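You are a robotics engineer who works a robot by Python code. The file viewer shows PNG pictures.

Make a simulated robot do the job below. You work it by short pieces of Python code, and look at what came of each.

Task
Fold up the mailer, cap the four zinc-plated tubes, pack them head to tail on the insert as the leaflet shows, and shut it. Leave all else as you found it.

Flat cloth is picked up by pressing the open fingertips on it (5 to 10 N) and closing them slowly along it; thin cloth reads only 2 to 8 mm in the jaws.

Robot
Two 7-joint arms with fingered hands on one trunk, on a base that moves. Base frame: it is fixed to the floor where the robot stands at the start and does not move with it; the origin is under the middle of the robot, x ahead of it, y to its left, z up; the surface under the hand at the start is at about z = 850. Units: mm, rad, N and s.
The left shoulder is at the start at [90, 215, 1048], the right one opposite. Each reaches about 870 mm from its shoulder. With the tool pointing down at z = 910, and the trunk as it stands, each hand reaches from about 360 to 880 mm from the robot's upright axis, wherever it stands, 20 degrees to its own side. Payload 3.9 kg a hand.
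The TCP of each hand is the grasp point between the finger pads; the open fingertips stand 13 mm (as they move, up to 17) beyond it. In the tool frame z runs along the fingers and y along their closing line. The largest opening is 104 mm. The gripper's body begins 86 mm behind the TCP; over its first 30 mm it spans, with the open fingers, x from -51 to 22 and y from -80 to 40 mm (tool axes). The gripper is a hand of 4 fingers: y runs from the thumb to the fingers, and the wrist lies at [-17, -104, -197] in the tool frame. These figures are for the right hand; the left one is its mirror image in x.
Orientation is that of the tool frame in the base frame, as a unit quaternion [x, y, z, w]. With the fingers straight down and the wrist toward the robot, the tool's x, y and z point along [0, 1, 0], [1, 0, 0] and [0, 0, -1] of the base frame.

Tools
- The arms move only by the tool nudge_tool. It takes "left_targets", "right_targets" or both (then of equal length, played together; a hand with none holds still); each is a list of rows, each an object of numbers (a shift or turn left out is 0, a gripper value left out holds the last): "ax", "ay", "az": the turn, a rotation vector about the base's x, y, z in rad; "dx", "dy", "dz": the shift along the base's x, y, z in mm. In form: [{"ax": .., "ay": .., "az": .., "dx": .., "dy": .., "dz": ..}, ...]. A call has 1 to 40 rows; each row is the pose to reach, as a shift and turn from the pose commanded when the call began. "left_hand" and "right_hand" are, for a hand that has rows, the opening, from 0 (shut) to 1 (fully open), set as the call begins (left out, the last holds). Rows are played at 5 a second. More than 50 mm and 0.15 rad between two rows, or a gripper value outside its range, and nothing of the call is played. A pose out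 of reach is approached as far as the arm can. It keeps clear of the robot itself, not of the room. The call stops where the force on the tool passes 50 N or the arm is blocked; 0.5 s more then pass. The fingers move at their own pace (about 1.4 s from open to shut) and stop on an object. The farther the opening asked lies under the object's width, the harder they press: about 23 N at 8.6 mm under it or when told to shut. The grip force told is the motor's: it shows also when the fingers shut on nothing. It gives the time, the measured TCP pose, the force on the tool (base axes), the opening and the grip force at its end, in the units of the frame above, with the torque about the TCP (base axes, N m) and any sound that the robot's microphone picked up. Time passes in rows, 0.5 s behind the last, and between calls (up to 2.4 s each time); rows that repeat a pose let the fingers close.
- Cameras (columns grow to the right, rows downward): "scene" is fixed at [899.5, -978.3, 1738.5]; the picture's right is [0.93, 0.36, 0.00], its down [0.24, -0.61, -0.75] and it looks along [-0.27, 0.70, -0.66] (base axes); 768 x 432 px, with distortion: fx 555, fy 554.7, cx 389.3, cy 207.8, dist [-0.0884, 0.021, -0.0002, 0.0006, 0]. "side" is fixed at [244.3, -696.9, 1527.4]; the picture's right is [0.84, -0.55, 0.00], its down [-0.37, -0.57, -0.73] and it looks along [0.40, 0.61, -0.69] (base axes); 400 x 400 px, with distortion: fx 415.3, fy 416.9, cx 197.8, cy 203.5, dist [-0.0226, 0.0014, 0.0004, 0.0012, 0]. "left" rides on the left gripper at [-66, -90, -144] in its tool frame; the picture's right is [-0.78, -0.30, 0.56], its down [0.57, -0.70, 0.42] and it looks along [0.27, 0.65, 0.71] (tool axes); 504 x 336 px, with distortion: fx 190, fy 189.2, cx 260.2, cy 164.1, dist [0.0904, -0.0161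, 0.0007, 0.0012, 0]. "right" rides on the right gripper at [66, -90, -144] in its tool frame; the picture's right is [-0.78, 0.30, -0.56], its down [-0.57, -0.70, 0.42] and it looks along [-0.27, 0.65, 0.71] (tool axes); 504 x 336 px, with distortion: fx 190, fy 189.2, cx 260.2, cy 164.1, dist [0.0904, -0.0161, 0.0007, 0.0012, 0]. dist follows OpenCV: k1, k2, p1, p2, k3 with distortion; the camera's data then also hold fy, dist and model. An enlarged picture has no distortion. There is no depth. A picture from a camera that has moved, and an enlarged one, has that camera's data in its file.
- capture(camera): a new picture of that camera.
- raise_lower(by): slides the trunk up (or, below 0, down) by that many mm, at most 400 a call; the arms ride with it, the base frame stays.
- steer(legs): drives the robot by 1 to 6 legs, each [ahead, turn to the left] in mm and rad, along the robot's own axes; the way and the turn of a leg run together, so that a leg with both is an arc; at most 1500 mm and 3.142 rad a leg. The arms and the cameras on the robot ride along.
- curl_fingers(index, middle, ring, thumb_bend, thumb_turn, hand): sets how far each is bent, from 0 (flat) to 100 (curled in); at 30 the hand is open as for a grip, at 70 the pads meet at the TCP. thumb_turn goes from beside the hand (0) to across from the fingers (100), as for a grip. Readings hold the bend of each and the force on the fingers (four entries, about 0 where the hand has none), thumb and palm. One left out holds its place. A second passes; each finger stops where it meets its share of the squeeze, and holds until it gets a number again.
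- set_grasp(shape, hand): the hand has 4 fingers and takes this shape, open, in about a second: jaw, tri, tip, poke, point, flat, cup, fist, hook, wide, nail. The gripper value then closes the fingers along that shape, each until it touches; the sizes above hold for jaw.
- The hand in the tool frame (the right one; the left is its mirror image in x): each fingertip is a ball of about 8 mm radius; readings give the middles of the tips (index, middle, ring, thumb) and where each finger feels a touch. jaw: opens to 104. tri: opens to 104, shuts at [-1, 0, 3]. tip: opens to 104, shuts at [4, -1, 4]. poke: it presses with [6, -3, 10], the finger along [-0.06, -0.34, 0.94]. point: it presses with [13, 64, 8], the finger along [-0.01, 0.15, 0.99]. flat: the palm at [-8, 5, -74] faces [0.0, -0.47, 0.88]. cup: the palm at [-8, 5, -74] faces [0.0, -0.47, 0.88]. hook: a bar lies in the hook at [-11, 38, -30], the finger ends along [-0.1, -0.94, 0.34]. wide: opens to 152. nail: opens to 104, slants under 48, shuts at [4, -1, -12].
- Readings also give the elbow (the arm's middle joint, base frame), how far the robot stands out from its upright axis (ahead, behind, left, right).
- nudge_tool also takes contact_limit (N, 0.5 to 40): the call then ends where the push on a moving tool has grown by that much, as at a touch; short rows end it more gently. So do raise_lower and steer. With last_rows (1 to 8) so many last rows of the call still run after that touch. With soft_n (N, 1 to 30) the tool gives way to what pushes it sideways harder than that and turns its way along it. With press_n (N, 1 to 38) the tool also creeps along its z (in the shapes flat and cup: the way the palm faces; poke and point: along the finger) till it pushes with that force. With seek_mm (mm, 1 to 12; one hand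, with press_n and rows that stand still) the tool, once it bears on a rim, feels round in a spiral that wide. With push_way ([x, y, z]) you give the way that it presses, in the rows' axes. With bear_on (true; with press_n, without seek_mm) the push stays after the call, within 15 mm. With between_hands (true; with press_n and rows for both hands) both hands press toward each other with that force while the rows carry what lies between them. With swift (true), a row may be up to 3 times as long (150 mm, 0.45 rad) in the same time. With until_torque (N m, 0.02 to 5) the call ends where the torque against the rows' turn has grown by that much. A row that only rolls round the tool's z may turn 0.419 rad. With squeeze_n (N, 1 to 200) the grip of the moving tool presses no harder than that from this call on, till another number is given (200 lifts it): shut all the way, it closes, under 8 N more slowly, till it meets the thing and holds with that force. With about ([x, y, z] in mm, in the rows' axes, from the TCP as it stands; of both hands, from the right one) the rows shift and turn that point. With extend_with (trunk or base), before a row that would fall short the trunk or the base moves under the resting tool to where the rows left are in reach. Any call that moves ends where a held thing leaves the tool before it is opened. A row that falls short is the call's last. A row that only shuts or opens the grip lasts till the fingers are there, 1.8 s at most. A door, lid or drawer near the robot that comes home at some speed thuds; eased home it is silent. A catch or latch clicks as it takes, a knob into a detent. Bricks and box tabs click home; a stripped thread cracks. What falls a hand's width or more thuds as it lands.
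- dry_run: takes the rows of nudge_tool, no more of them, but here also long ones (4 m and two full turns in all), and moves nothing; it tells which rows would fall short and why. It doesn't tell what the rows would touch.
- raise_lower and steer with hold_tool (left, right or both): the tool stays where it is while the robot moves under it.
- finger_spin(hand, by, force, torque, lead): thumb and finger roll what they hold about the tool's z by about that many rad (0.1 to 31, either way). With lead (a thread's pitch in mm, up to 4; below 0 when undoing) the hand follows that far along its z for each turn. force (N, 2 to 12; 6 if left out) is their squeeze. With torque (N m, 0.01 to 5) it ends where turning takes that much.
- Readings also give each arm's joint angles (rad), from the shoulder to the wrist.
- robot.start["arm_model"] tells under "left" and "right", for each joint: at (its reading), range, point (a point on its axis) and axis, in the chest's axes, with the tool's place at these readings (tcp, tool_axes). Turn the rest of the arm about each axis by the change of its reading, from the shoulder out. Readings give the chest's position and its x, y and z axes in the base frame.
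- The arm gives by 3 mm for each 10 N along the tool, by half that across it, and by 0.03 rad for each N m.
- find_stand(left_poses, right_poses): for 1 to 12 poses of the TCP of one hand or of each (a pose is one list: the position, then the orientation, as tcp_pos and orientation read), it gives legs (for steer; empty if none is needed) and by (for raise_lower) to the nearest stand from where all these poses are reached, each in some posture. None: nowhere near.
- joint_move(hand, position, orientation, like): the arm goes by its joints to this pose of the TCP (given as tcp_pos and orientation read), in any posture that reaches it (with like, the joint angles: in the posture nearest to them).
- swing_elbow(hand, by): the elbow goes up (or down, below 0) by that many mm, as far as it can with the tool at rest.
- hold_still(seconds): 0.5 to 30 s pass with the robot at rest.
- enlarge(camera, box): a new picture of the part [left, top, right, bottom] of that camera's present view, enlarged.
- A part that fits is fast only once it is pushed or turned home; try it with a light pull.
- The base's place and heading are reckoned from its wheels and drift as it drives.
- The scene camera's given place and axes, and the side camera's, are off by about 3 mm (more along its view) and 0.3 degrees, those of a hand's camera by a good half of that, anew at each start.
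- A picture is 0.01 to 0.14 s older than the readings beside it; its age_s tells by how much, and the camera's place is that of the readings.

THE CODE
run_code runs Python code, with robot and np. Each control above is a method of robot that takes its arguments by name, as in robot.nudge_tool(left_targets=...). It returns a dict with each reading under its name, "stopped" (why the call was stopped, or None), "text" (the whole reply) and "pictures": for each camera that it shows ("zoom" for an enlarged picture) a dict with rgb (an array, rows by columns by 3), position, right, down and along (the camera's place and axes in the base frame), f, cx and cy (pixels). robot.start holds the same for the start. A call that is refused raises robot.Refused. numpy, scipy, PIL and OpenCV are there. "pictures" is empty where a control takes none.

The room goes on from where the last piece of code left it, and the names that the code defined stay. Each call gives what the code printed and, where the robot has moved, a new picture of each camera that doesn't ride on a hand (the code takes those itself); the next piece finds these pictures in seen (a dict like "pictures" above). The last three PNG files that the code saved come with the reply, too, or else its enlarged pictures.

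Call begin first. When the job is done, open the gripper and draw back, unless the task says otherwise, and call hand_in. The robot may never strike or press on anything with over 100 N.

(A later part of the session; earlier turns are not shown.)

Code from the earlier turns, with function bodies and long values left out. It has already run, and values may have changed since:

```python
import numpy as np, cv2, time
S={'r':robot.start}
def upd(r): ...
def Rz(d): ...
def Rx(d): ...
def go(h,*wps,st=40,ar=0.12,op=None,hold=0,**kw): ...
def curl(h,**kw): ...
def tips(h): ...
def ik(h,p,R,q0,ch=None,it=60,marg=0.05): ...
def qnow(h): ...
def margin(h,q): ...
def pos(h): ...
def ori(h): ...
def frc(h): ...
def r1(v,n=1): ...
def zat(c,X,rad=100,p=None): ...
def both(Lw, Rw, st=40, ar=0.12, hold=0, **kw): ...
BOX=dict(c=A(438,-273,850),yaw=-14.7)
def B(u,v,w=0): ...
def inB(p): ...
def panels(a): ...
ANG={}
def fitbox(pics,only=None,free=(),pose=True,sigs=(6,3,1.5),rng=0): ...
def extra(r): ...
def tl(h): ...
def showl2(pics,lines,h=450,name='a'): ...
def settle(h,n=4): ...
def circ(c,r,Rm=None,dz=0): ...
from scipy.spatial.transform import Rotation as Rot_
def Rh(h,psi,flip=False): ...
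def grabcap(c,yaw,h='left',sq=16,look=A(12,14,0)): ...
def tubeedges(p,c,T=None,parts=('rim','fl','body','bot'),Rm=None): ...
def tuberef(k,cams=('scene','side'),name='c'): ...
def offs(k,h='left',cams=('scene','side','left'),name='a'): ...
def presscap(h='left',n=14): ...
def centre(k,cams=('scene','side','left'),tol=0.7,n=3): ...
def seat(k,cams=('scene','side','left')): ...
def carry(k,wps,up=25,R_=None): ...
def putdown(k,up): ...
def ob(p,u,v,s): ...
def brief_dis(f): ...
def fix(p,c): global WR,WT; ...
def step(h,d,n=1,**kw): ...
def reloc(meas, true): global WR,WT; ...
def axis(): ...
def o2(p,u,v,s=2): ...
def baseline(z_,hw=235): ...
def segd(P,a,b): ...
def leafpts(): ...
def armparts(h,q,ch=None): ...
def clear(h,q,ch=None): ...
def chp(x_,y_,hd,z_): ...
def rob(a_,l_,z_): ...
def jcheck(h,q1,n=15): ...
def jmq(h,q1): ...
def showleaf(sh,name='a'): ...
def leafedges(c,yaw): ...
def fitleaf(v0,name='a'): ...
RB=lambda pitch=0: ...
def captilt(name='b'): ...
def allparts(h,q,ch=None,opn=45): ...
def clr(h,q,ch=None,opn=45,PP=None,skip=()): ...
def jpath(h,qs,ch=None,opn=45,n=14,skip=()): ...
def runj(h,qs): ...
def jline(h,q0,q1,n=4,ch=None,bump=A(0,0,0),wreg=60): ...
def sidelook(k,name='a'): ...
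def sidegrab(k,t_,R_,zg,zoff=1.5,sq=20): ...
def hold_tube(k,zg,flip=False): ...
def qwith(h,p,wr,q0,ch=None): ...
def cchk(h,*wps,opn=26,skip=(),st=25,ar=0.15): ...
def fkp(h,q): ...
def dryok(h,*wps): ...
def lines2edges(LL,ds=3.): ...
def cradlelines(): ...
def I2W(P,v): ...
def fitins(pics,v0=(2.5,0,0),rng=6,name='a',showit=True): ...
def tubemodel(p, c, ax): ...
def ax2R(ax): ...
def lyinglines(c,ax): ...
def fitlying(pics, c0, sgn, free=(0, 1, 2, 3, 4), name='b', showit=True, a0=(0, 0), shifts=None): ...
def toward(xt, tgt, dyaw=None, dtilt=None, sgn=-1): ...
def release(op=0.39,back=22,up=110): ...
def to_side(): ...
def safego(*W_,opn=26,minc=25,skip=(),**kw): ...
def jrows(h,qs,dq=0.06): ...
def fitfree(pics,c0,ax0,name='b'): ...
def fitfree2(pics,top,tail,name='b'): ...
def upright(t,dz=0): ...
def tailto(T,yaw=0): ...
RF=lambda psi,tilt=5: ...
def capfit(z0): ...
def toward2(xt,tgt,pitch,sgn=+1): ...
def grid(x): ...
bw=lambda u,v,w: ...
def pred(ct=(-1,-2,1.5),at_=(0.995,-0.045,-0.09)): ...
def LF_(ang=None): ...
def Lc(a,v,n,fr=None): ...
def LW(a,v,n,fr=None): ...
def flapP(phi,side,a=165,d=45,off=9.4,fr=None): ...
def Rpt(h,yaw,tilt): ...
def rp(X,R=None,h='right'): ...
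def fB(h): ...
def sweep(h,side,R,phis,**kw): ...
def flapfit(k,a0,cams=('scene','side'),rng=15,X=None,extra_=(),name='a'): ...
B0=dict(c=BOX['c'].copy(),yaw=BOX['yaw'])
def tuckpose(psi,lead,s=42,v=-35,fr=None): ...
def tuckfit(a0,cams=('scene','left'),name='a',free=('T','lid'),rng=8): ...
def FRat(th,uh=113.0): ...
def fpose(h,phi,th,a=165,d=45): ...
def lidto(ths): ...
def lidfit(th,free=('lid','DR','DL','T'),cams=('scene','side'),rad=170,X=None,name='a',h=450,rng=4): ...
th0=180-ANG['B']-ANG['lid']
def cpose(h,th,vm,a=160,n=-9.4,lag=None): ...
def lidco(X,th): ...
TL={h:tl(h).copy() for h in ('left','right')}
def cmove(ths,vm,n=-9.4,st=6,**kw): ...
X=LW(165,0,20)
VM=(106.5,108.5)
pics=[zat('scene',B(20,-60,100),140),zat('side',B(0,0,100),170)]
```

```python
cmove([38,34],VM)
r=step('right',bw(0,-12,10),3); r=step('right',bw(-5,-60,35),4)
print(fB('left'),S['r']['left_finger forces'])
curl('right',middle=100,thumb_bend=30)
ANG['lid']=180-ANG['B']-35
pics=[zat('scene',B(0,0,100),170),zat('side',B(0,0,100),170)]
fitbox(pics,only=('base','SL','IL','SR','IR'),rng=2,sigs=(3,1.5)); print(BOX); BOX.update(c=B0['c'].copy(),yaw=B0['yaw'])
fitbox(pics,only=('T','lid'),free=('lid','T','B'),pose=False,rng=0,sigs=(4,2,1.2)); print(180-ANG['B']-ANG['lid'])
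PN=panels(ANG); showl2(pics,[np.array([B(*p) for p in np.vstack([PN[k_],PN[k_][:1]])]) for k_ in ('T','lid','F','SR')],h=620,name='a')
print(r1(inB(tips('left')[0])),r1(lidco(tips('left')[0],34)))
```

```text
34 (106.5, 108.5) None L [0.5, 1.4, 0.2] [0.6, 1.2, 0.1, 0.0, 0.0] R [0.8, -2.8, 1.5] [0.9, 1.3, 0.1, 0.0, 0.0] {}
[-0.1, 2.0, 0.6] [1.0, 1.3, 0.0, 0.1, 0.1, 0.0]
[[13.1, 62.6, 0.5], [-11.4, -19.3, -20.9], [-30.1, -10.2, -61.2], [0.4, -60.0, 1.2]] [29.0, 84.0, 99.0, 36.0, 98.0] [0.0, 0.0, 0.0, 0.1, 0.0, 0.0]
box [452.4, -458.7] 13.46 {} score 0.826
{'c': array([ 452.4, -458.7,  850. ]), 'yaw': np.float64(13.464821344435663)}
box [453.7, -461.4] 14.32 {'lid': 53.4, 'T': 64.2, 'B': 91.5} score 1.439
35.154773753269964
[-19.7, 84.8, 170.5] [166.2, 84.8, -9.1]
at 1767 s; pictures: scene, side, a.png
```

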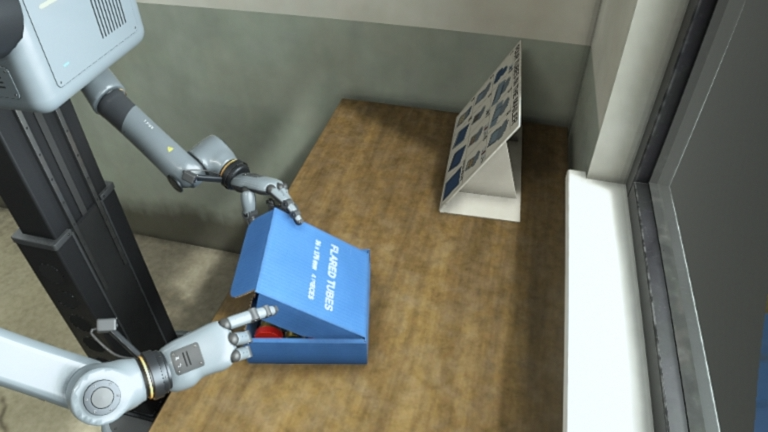

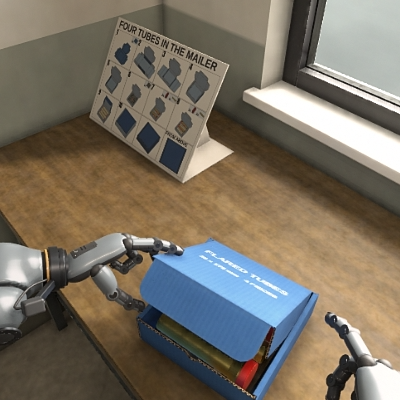

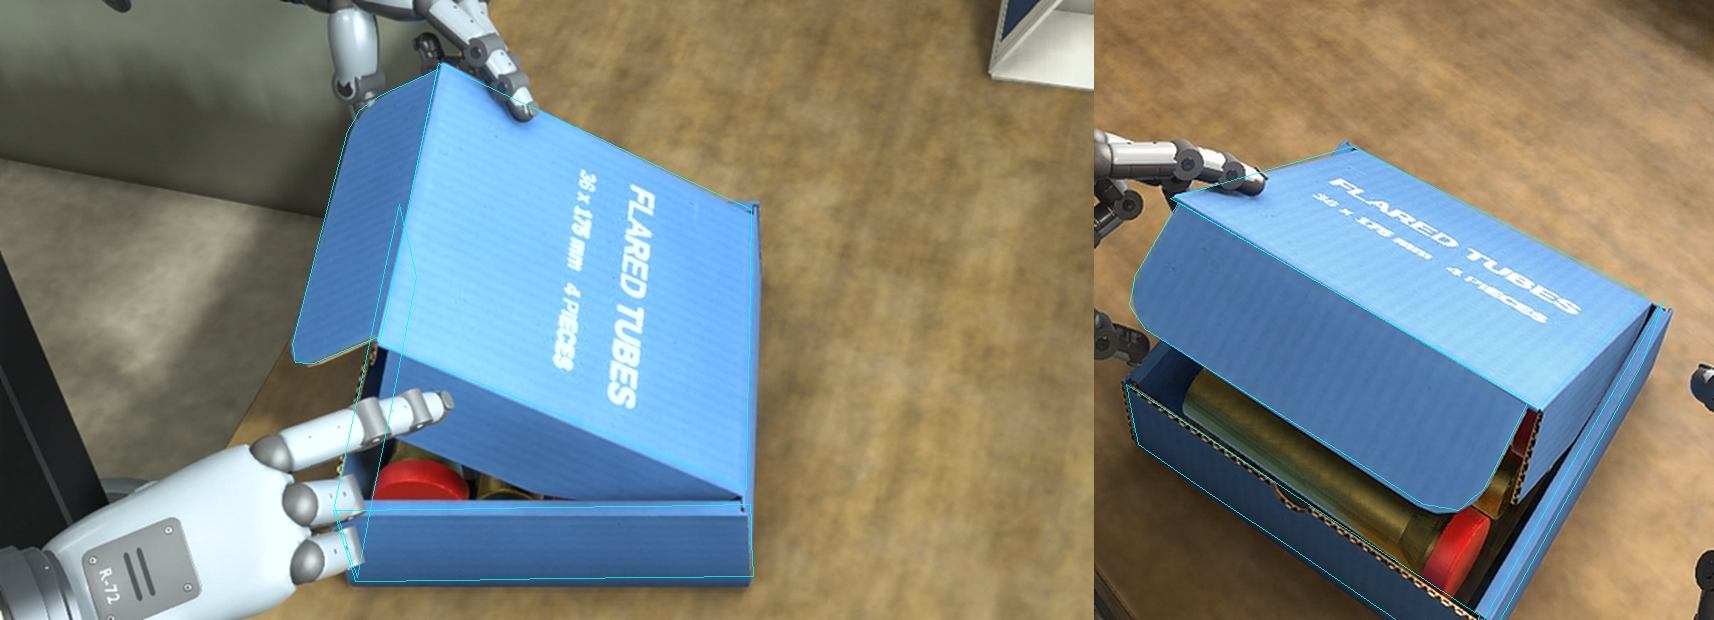

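```python
Xl=tips('left')[0].copy(); TL['left']=tl('left').copy()
R0=ori('left'); R1=Rz(-25)*R0; R2=Rpt('left',30,45)
def tp(h,X,R): return (X-R.apply(TL[h][0]),R)
seq=[tp('left',Xl,Rot_.from_rotvec(s*(R1*R0.inv()).as_rotvec())*R0) for s in (0.33,0.66,1)]+[tp('left',Xl,Rot_.from_rotvec(s*(R2*R1.inv()).as_rotvec())*R1) for s in (0.25,0.5,0.75,1)]
for p,R in seq: print([r1(inB(p+R.apply(t)),0) for t in TL['left'][[1,3]]],'cam',r1(inB(p+R.apply([-66,-90,-144])),0),'wrist',r1(p+R.apply([17,-104,-197]),0))
cchk('left',*seq,opn=110,skip=('f0-lid',)); print(dryok('left',*seq))
robot.hold_still(seconds=0.5); upd(robot.hold_still(seconds=0.5)); TL['right']=tl('right').copy(); print(r1(TL['right']))
for yw,ti in ((-30,45),(-20,40),(-35,35)):
    Rq=Rpt('right',yw,ti); q_=qnow('right')
    for X in (B(-165,0,112),B(-110,0,80)):
        p,R=tp('right',X,Rq); q_,ok=ik('right',p,R,q_); print(yw,ti,ok,round(margin('right',q_).min(),2),r1(q_,1),'thumb',r1(inB(p+R.apply(TL['right'][3])),0),'mid knuckle',r1(inB(p+R.apply([-11,25,-35])),0),'ring kn',r1(inB(p+R.apply([-32,22,-40])),0),'cam',r1(inB(p+R.apply([66,-90,-144])),0),'wrist',r1(p+R.apply([-17,-104,-197]),0))
```

```text
[[-50.0, 111.0, 132.0], [-102.0, 114.0, 109.0]] cam [-209.0, 177.0, 221.0] wrist [198.0, -243.0, 1057.0]
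[[-46.0, 115.0, 132.0], [-97.0, 125.0, 109.0]] cam [-194.0, 204.0, 221.0] wrist [220.0, -214.0, 1057.0]
[[-41.0, 119.0, 132.0], [-90.0, 136.0, 109.0]] cam [-175.0, 228.0, 221.0] wrist [248.0, -187.0, 1057.0]
[[-46.0, 120.0, 136.0], [-97.0, 138.0, 121.0]] cam [-166.0, 227.0, 245.0] wrist [255.0, -186.0, 1079.0]
[[-50.0, 121.0, 141.0], [-102.0, 141.0, 133.0]] cam [-154.0, 224.0, 268.0] wrist [266.0, -185.0, 1100.0]
[[-53.0, 123.0, 146.0], [-106.0, 142.0, 146.0]] cam [-139.0, 221.0, 290.0] wrist [279.0, -185.0, 1120.0]
[[-56.0, 124.0, 152.0], [-108.0, 143.0, 159.0]] cam [-121.0, 217.0, 309.0] wrist [295.0, -184.0, 1138.0]
cchk ok (7, 'f2-DL') jm 0.57 q [0.1, 1.0, -1.2, 1.9, -0.1, -0.1, 1.7]
every row is in reach
True
[[13.1, 62.6, 0.5], [-11.6, -19.2, -36.7], [-30.1, -10.2, -61.2], [0.4, -60.0, 1.2]]
-30 45 True 0.23 [-0.9, 0.3, -0.6, 1.9, -0.3, -0.0, 1.1] thumb [-275.0, 54.0, 103.0] mid knuckle [-219.0, -18.0, 120.0] ring kn [-230.0, -32.0, 109.0] cam [-330.0, 20.0, 252.0] wrist [90.0, -612.0, 1080.0]
-30 45 True 0.42 [-0.7, 0.3, -0.6, 1.8, -0.2, -0.0, 1.1] thumb [-220.0, 54.0, 71.0] mid knuckle [-164.0, -18.0, 88.0] ring kn [-175.0, -32.0, 77.0] cam [-275.0, 20.0, 220.0] wrist [143.0, -599.0, 1048.0]
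-20 40 True 0.4 [-0.8, 0.6, -0.7, 1.9, -0.2, 0.1, 1.3] thumb [-283.0, 35.0, 102.0] mid knuckle [-215.0, -27.0, 116.0] ring kn [-224.0, -43.0, 103.0] cam [-335.0, -20.0, 245.0] wrist [111.0, -656.0, 1066.0]
-20 40 True 0.6 [-0.6, 0.6, -0.7, 1.7, -0.1, 0.1, 1.3] thumb [-228.0, 35.0, 70.0] mid knuckle [-160.0, -27.0, 84.0] ring kn [-169.0, -43.0, 71.0] cam [-280.0, -20.0, 213.0] wrist [164.0, -642.0, 1034.0]
-35 35 True 0.24 [-0.9, 0.3, -0.6, 1.8, -0.1, 0.2, 1.1] thumb [-269.0, 65.0, 101.0] mid knuckle [-220.0, -14.0, 113.0] ring kn [-232.0, -25.0, 98.0] cam [-340.0, 15.0, 238.0] wrist [75.0, -611.0, 1051.0]
-35 35 True 0.43 [-0.7, 0.2, -0.6, 1.7, -0.1, 0.1, 1.1] thumb [-214.0, 65.0, 69.0] mid knuckle [-165.0, -14.0, 81.0] ring kn [-177.0, -25.0, 66.0] cam [-285.0, 15.0, 206.0] wrist [128.0, -597.0, 1019.0]
at 1768 s; pictures: scene, side
```

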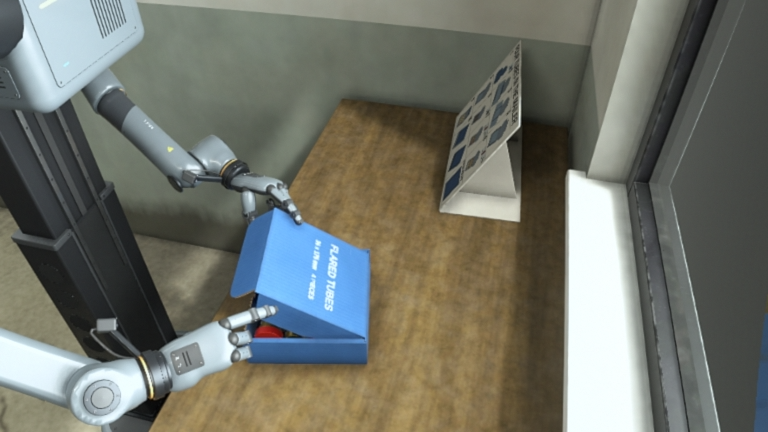

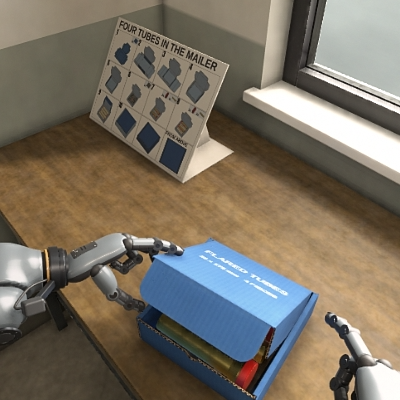

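```python
r=go('left',*seq,st=10,ar=0.05,quiet=True); print(r['stopped'],fB('left'),S['r']['left_finger forces'],r1(inB(tips('left')[0])))
curl('left',middle=100); 
UH=108.0
def lidtip(th,a=166,v=80,n=-9.4): return LW(a,v,n,FRat(th,UH))
print(r1(lidco(tips('left')[0],35)))
r=go('left',*[tp('left',lidtip(t,a=166,v=v_),R2) for t,v_ in ((33,82),(30,78),(27,74),(24,70))],st=4,quiet=True); print(r['stopped'],fB('left'),S['r']['left_finger forces'])
Rq=Rpt('right',-20,42); TL['right']=tl('right').copy()
Wr=[tp('right',B(-90,-175,175),Rot_.from_rotvec(0.5*(Rq*ori('right').inv()).as_rotvec())*ori('right')),tp('right',B(-165,-110,150),Rq),tp('right',B(-165,-5,125),Rq)]
ANG['lid']=180-ANG['B']-24
a_,w_=cchk('right',*Wr,opn=110); b_=dryok('right',*Wr)
if a_ and b_:
    r=go('right',*Wr[:2],st=20,quiet=True); r=go('right',Wr[2],st=12,quiet=True); print(r['stopped'],r1(qnow('right'),2)); settle('right')
def tfit(th,psi,cams=('scene','side'),free=('lid','T','B'),h=620,name='a',pose=False):
    ANG['lid']=180-ANG['B']-th; ANG['T']=psi
    pics=[zat('scene',B(-30,-30,90),150),zat('side',B(-30,0,90),165)]
    fitbox(pics,only=('T','lid'),free=free,pose=False,rng=0,sigs=(4,2,1.2)); PN=panels(ANG)
    print('theta',round(180-ANG['B']-ANG['lid'],1),'tuck tip',r1(PN['T'][3]),'crease',r1(PN['T'][0]))
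    showl2(pics,[np.array([B(*p) for p in np.vstack([PN[k_],PN[k_][:1]])]) for k_ in ('T','lid','F')],h=h,name=name); return pics
pics=tfit(24,64)
```

```text
None [0.4, 0.1, 0.5] [0.1, 0.2, 0.0, 0.0, 0.0, 0.0] [-21.6, 86.0, 171.3]
[[-12.8, 63.0, -0.7], [10.4, -7.3, -10.2], [29.8, -10.1, -61.0], [-0.6, -41.1, 2.2]] [29.0, 77.0, 100.0, 46.0, 99.0] [0.3, 0.1, 0.2, 0.1, 0.1, 0.0]
[168.7, 86.1, -5.8]
None [1.1, 1.1, 0.7] [1.5, 0.0, 0.1, 0.0, 0.0, 0.0]
cchk ok (-10, 'f1-T') jm 0.37 q [-0.8, 0.7, -0.6, 2.0, -0.2, 0.1, 1.3]
every row is in reach
None [-0.79, 0.64, -0.63, 1.96, -0.17, 0.06, 1.24]
box [453.7, -461.4] 14.32 {'lid': 64.4, 'T': 64.3, 'B': 92.1} score 1.486
theta 23.5 tuck tip [-135.4, -78.0, 116.2] crease [-89.6, -97.5, 155.7]
at 1783 s; pictures: scene, side, a.png
```

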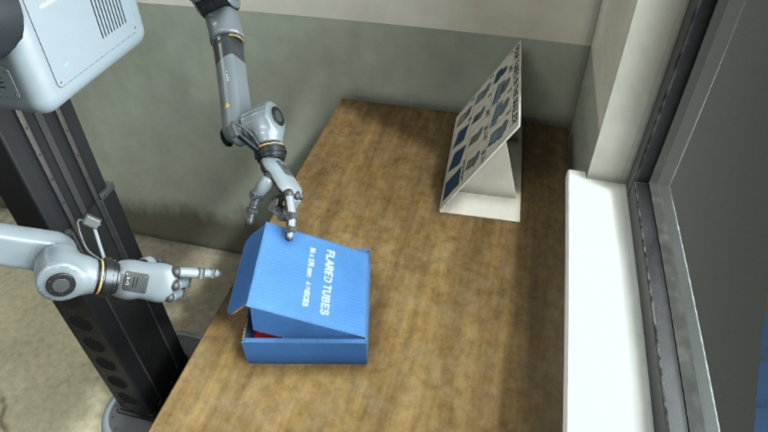

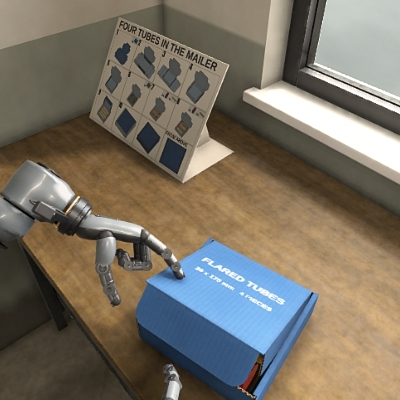

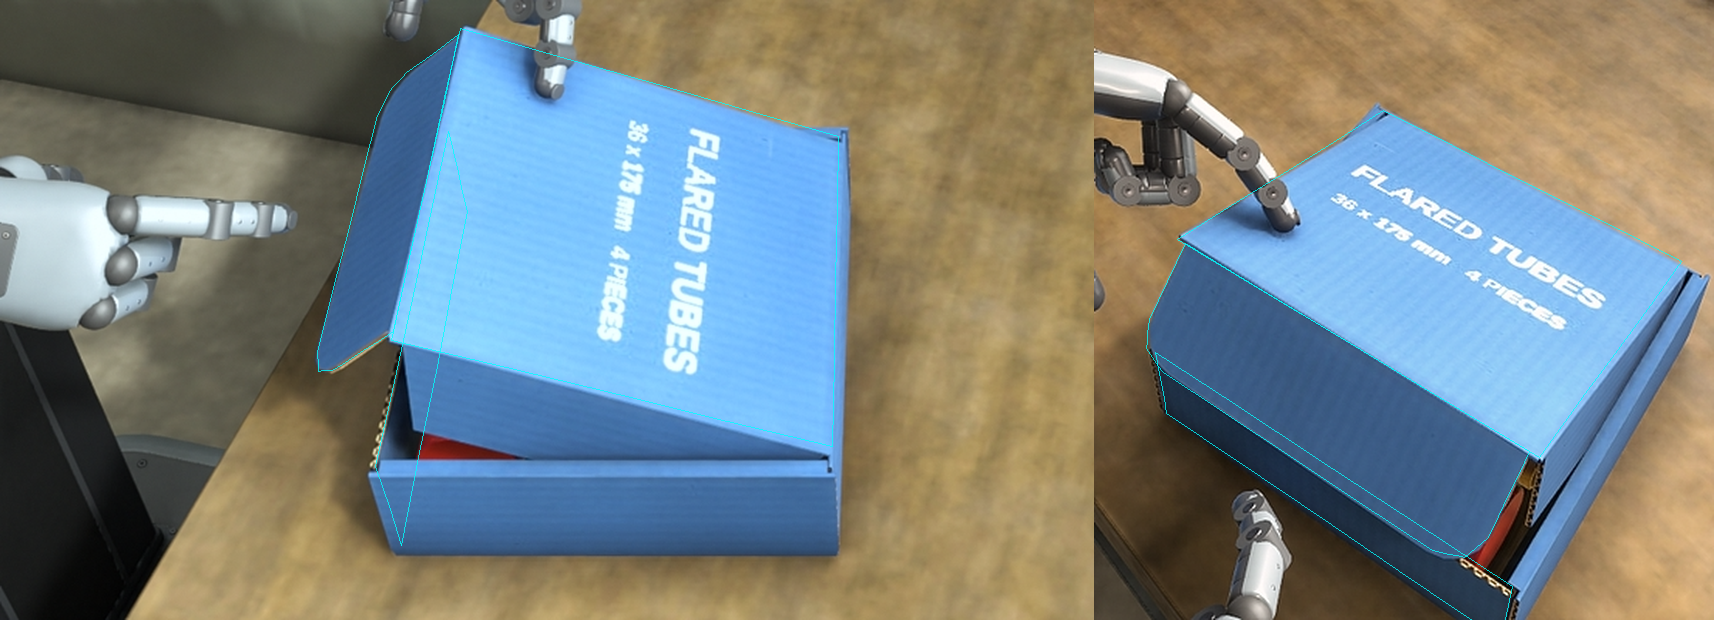

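```python
def tuckP(th,psi,dt=48,v=-4,uh=107.5,off=9.4):
    t=np.radians(th); k=np.radians(th-psi)
    return B(uh-214.5*np.cos(t)-dt*np.cos(k)+off*np.sin(k),v,70+214.5*np.sin(t)+dt*np.sin(k)+off*np.cos(k))
def rlog(tag): print(tag,S['r']['stopped'],'R',fB('right'),S['r']['right_finger forces'][:2],r1(inB(tips('right')[0])),'L',fB('left'),S['r']['left_finger forces'][0],{k:v for k,v in extra(S['r']).items() if k!='stops so far'})
go('right',tp('right',tuckP(23.5,56),Rq),st=8,quiet=True); rlog(56)
for ps in ([62,68,74],[80,86],[92,97],[101,105]):
    go('right',*[tp('right',tuckP(23.5,p),Rq) for p in ps],st=3,quiet=True); rlog(ps[-1])
    if np.linalg.norm(frc('right'))>9: break
settle('right')
pics=tfit(23.5,102)
```

```text
56 None R [0.0, -0.4, -0.9] [0.0, 0.0] [-134.2, -3.2, 138.5] L [0.3, 0.3, 0.4] 1.0 {}
74 None R [-1.4, -0.4, 2.0] [0.8, 0.0] [-126.3, -3.0, 123.1] L [0.7, 0.1, 0.1] 0.1 {}
86 None R [-1.7, -0.8, 1.3] [2.1, 0.1] [-122.2, -2.6, 116.9] L [-0.3, 0.3, -0.9] 0.0 {}
97 None R [-2.3, -1.3, 0.4] [2.6, 0.0] [-115.1, -2.3, 113.1] L [-0.5, 0.2, 0.4] 0.0 {}
105 None R [-3.3, -0.7, 1.2] [3.1, 0.0] [-108.1, -2.9, 107.1] L [0.3, 0.2, -1.1] 0.1 {}
box [453.7, -461.4] 14.32 {'lid': 65.7, 'T': 94.7, 'B': 92.6} score 1.425
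theta 21.7 tuck tip [-110.6, -78.0, 91.3] crease [-92.9, -97.5, 149.2]
at 1791 s; pictures: scene, side, a.png
```

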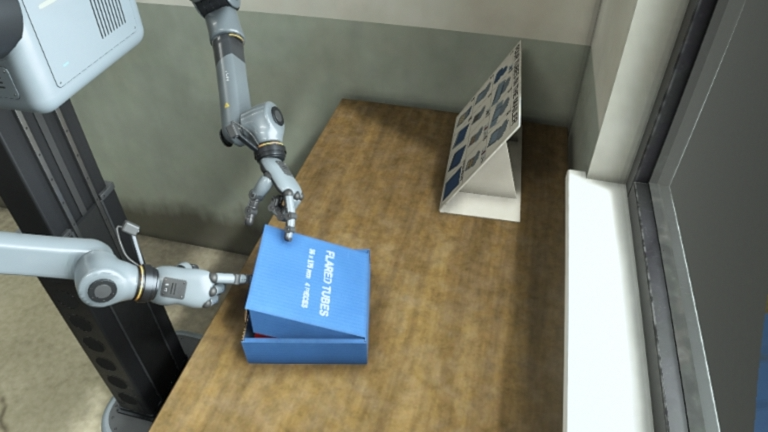

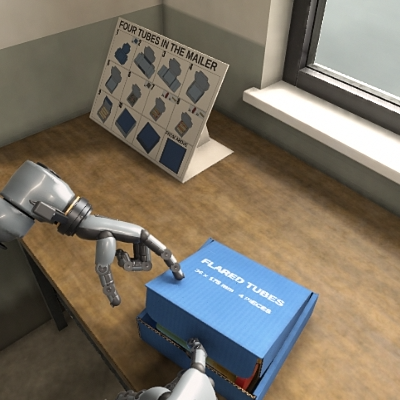

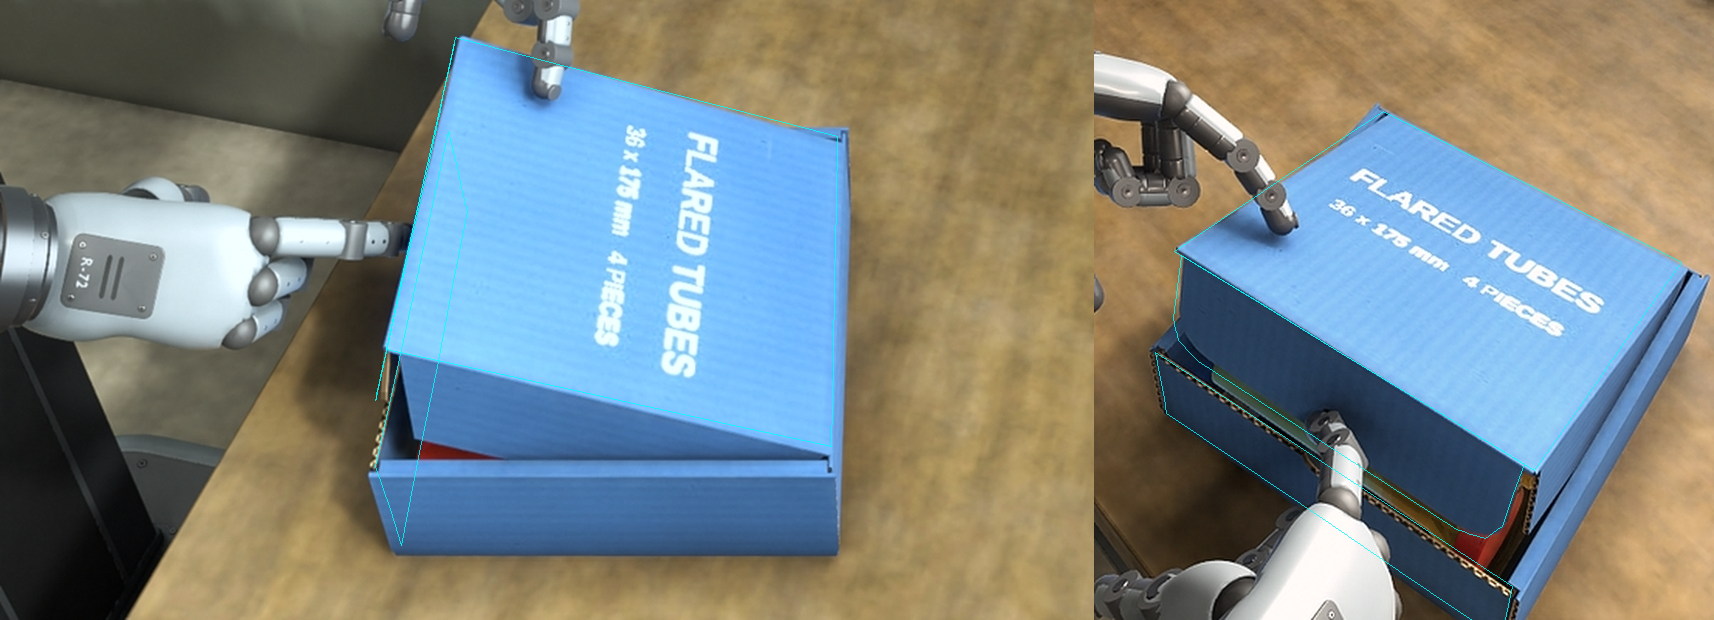

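```python
def both_close(ths,psi=106,dt=44.5):
    r=both([tp('left',lidtip(t+0.3,a=166,v=70),R2) for t in ths],[tp('right',tuckP(t,psi,dt),Rq) for t in ths],st=2.5,quiet=True); rlog(ths[-1]); return r
print(r1(inB(tuckP(21.7,105,44.5))))
both_close([21.5,20,18.3]); settle('right')
pics=[zat('scene',B(-100,-70,85),60),zat('side',B(-105,-10,85),120),zat('right',B(-108,10,80),80)]
showl2(pics,[],h=450,name='a'); showl2([zat('left',B(-100,90,85),70)],[],h=450,name='b')
```

```text
[-106.3, -4.0, 106.2]
18.3 None R [-3.1, 0.4, 2.0] [2.7, 0.1] [-108.8, -1.7, 90.7] L [0.0, -0.2, 1.0] 0.1 {}
at 1793 s; pictures: scene, side, a.png, b.png
```

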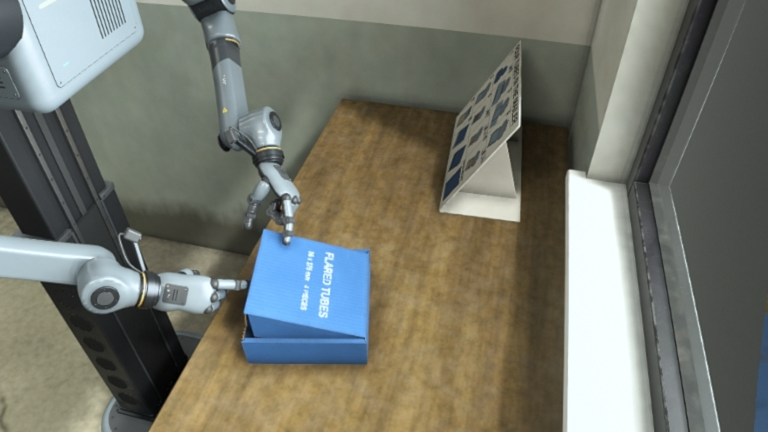

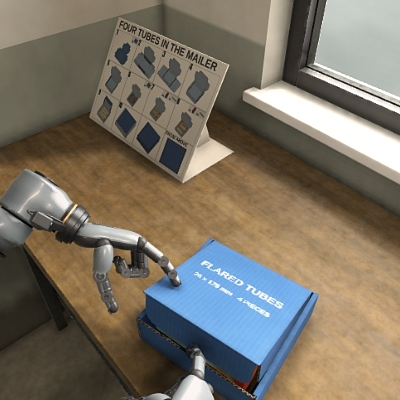

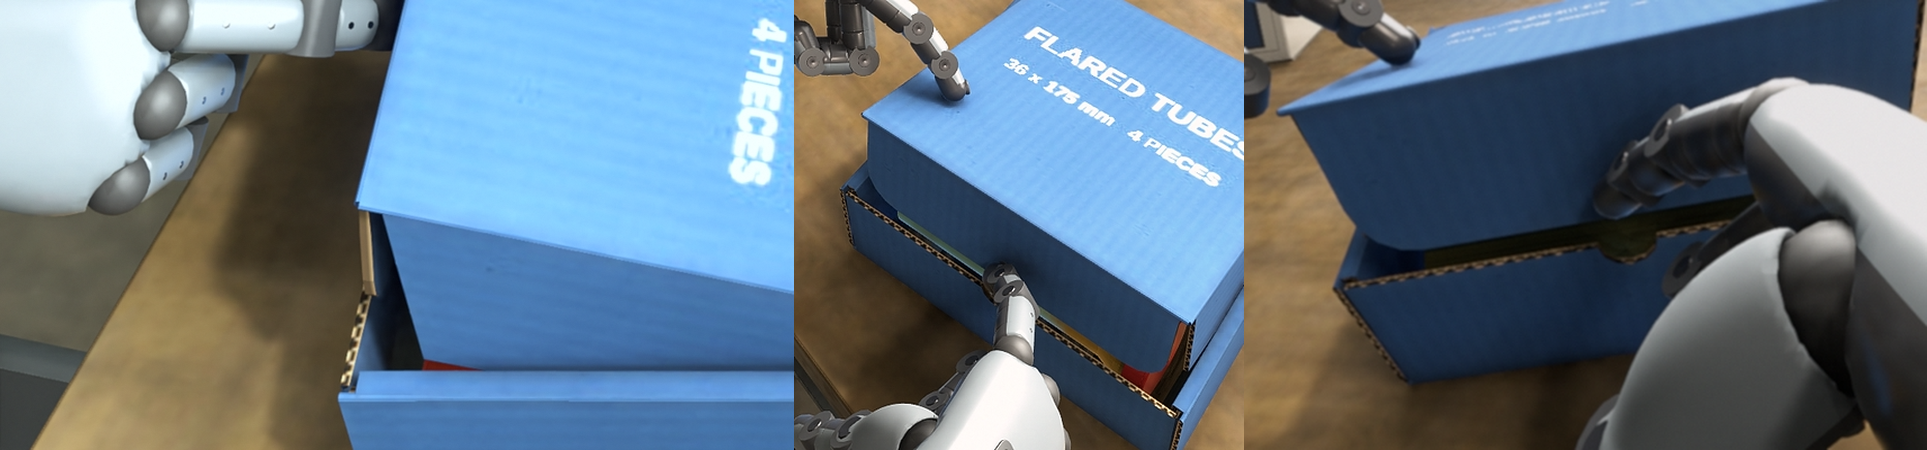

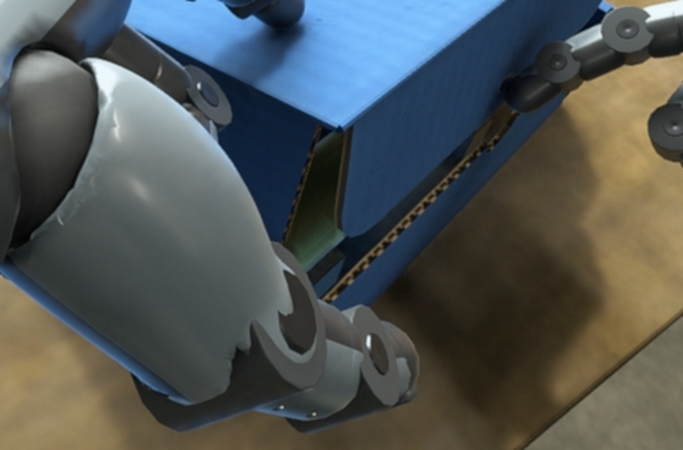

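```python
both_close([18.3],psi=108); both_close([17,16],psi=108); both_close([15.2,14.5],psi=108); settle('right')
pics=[zat('scene',B(-100,-70,75),60),zat('side',B(-105,-10,75),120),zat('right',B(-108,10,70),80)]
showl2(pics,[],h=450,name='a'); showl2([zat('left',B(-100,70,75),70)],[],h=450,name='b')
```

```text
18.3 None R [-1.9, -0.8, 1.2] [2.7, 0.1] [-107.4, -2.6, 90.1] L [1.3, 0.5, -0.1] 0.2 {}
16 None R [-1.6, 0.9, -0.3] [1.9, 0.0] [-109.5, -2.0, 83.3] L [0.9, 1.5, 1.4] 0.9 {}
14.5 None R [-1.9, 0.3, 0.3] [1.8, 0.0] [-108.9, -4.0, 76.6] L [0.0, 0.9, 1.4] 1.5 {}
at 1797 s; pictures: scene, side, a.png, b.png
```

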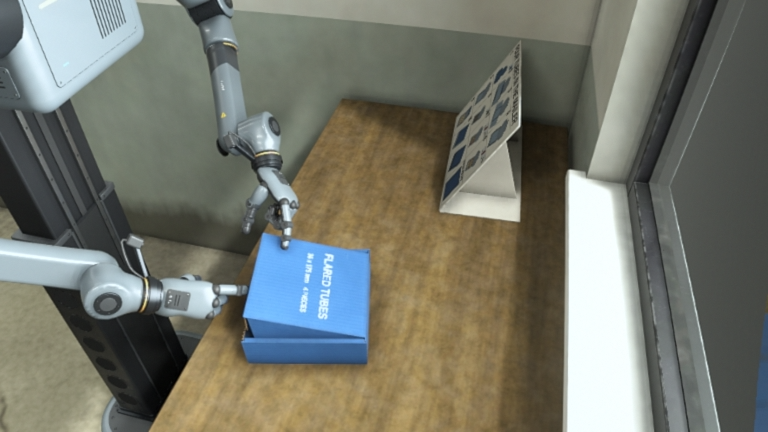

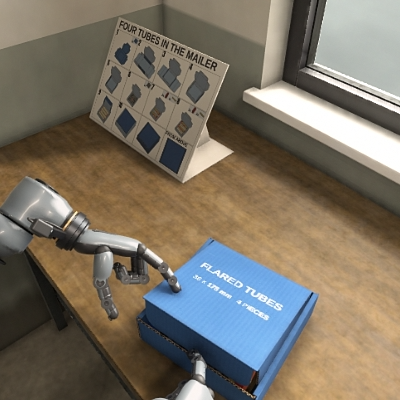

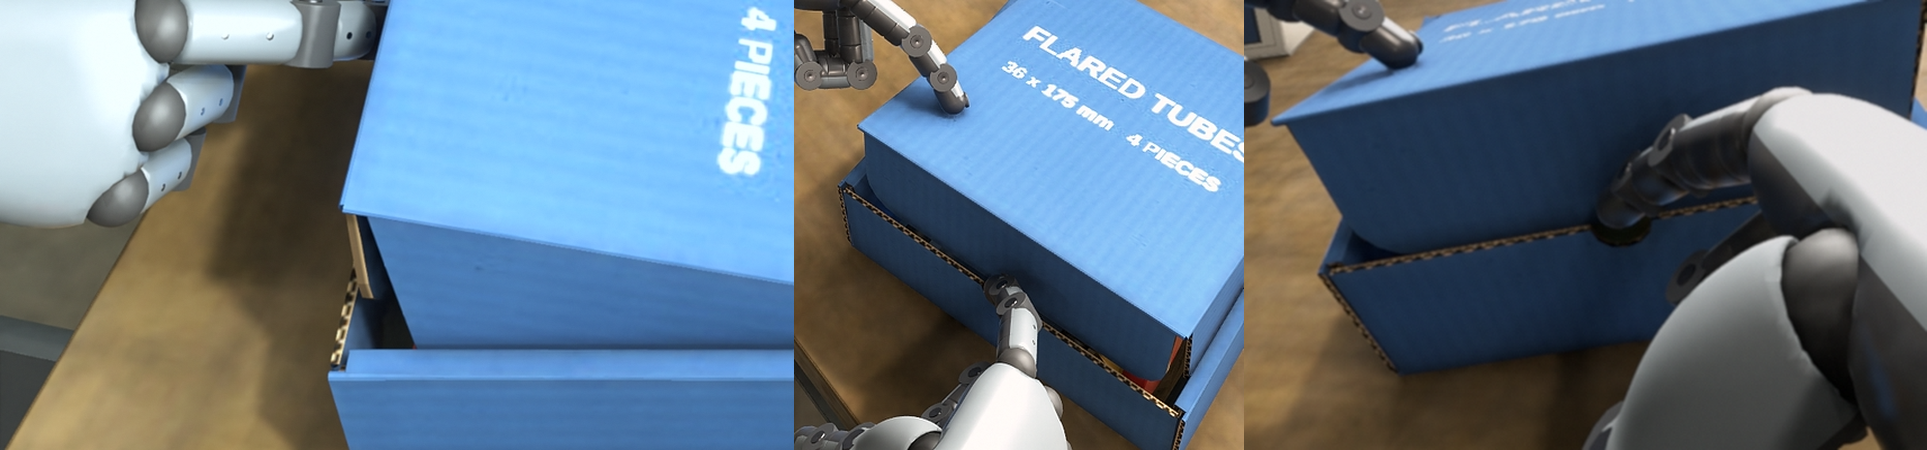

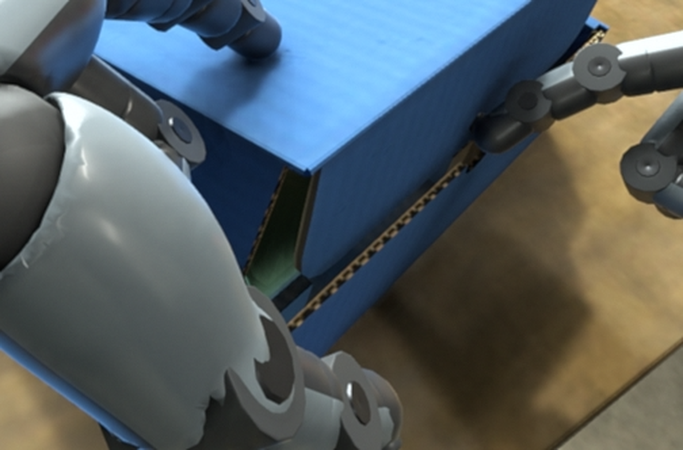

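```python
def ldown(ths,**kw):
    r=go('left',*[tp('left',lidtip(t,a=166,v=70),R2) for t in ths],st=2.5,quiet=True,**kw)
    print(ths[-1],r['stopped'],fB('left'),S['r']['left_finger forces'][:5],r1(inB(tips('left')[0])),{k:v for k,v in extra(S['r']).items() if k!='stops so far'}); return r
r=both([tp('left',lidtip(12.8,a=166,v=70),R2)],[(pos('right')+bw(-3,0,0),Rq)],st=2,quiet=True); rlog('12.8')
step('right',bw(-8,0,3),3); rlog('off'); step('right',bw(-25,-10,15),3)
ldown([11.5,10]); ldown([8,6])
pics=[zat('scene',B(-100,-70,75),60),zat('side',B(-105,-10,75),120),zat('right',B(-108,10,70),90)]
showl2(pics,[],h=450,name='a')
```

```text
12.8 None R [-1.7, 0.4, 0.1] [1.3, 0.0] [-112.5, -3.3, 76.9] L [0.8, 0.7, 2.3] 2.2 {}
off None R [-0.2, -0.7, 0.3] [0.0, 0.0] [-118.3, -5.6, 80.8] L [-0.5, -1.2, 1.9] 2.0 {}
10 None [0.1, -0.9, 1.6] [1.9, 0.0, 0.1, 0.0, 0.0] [-53.2, 69.7, 108.1] {}
6 None [-0.5, -0.1, 2.7] [2.1, 0.1, 0.1, 0.0, 0.0] [-57.7, 69.1, 98.9] {}
at 1802 s; pictures: scene, side, a.png
```

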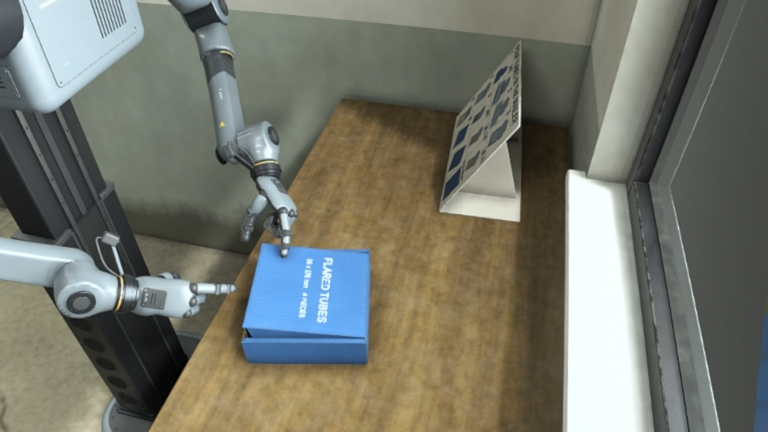

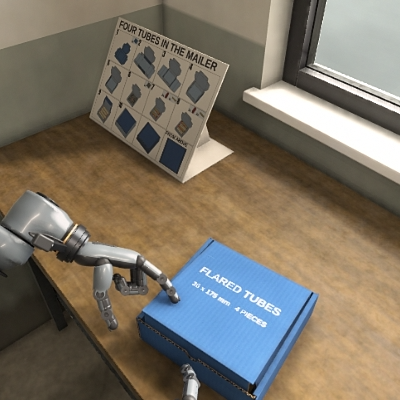

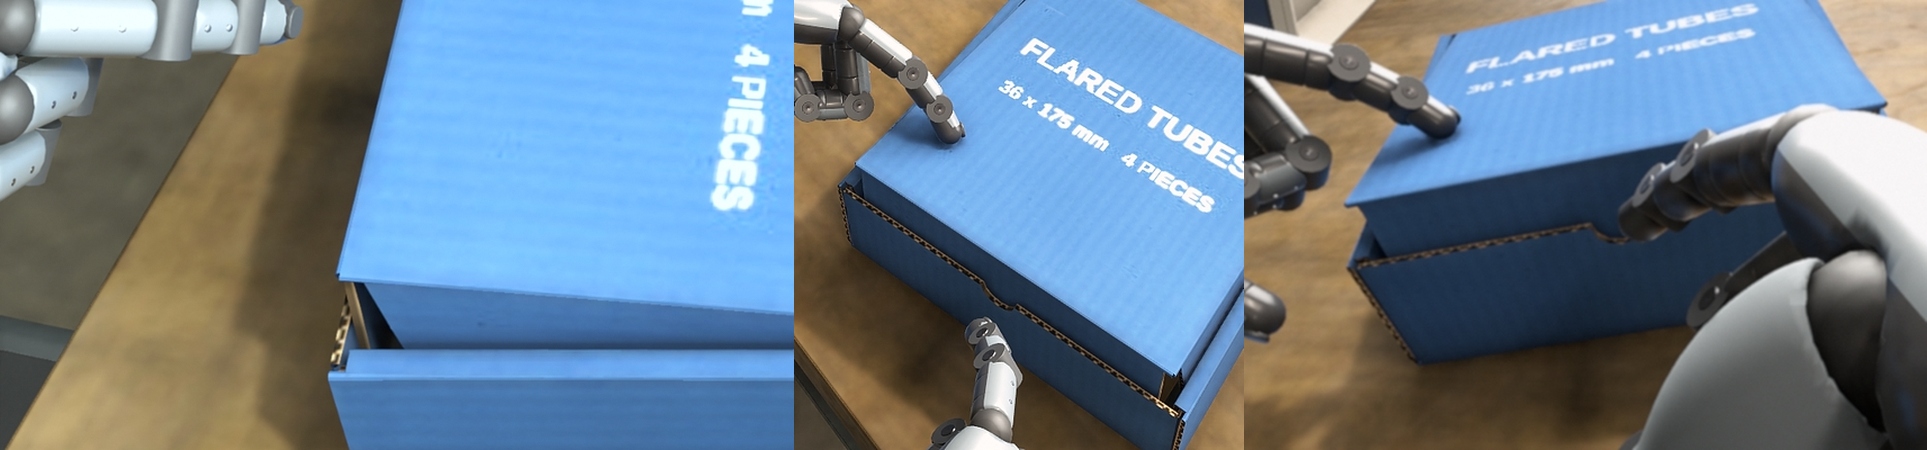

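```python
for t in (4.5,3,2,1,0,-0.7):
    r=ldown([t])
    if frc('left')[2]>7: break
settle('left')
pics=[zat('scene',B(-60,-70,70),90),zat('side',B(-60,-10,70),140),zat('right',B(-108,10,70),90)]
showl2(pics,[],h=450,name='a'); print(fB('left'),r1(inB(tips('left')[0])))
```

```text
4.5 None [0.4, -0.4, 0.8] [1.7, 0.0, 0.1, 0.1, 0.0] [-57.9, 68.0, 93.6] {}
3 None [-0.7, -0.6, 1.6] [1.6, 0.1, 0.0, 0.0, 0.0] [-58.8, 69.0, 87.8] {}
2 None [-1.1, -0.9, 1.2] [1.6, 0.0, 0.0, 0.0, 0.0] [-58.7, 70.3, 85.6] {}
1 None [0.1, 1.0, 1.5] [1.5, 0.0, 0.1, 0.1, 0.0] [-56.9, 68.5, 82.3] {}
0 None [0.7, 0.3, 2.1] [1.5, 0.1, 0.0, 0.0, 0.0] [-57.8, 67.9, 79.8] {}
-0.7 None [0.4, 0.8, 1.9] [1.6, 0.0, 0.0, 0.0, 0.1] [-58.8, 67.1, 78.7] {}
[0.0, 0.3, 1.9] [-58.9, 67.0, 78.5]
at 1807 s; pictures: scene, side, a.png
```

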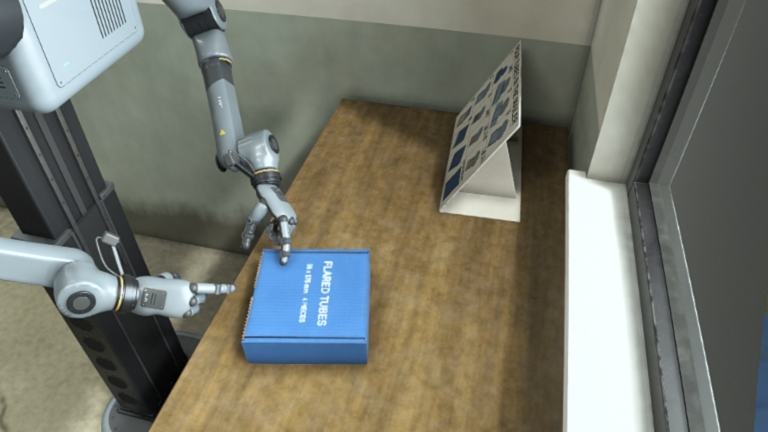

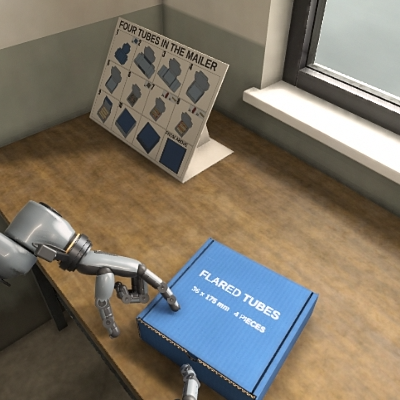

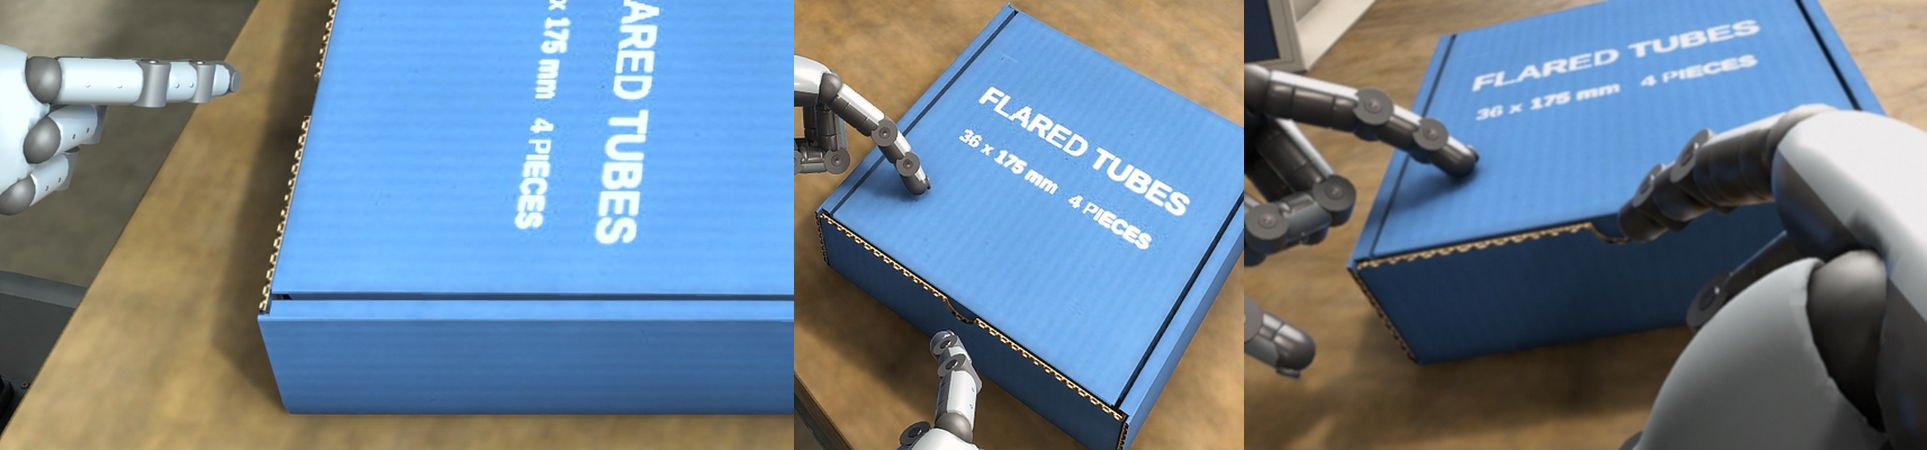

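```python
for t in (-1.3,-1.9):
    r=ldown([t])
    if S['r']['left_finger forces'][0]>5: break
r=robot.hold_still(seconds=10); upd(r); print(r['left_mean force'],S['r']['left_finger forces'],extra(r),r1(inB(tips('left')[0])))
pics=[zat('scene',B(-60,-70,70),90),zat('side',B(-60,-10,70),140),zat('right',B(-108,10,70),90)]
showl2(pics,[],h=450,name='a')
```

```text
-1.3 None [0.2, 0.3, 2.6] [2.2, 0.0, 0.0, 0.0, 0.1] [-58.0, 67.0, 76.2] {}
-1.9 None [1.1, 0.2, 2.7] [2.5, 0.0, 0.0, 0.1, 0.1] [-57.5, 66.8, 75.3] {}
[0.15, -0.21, 1.46] [1.2, 0.0, 0.0, 0.0, 0.0, 0.1] {'stops so far': 1} [-57.4, 66.8, 74.5]
at 1818 s; pictures: scene, side, a.png
```

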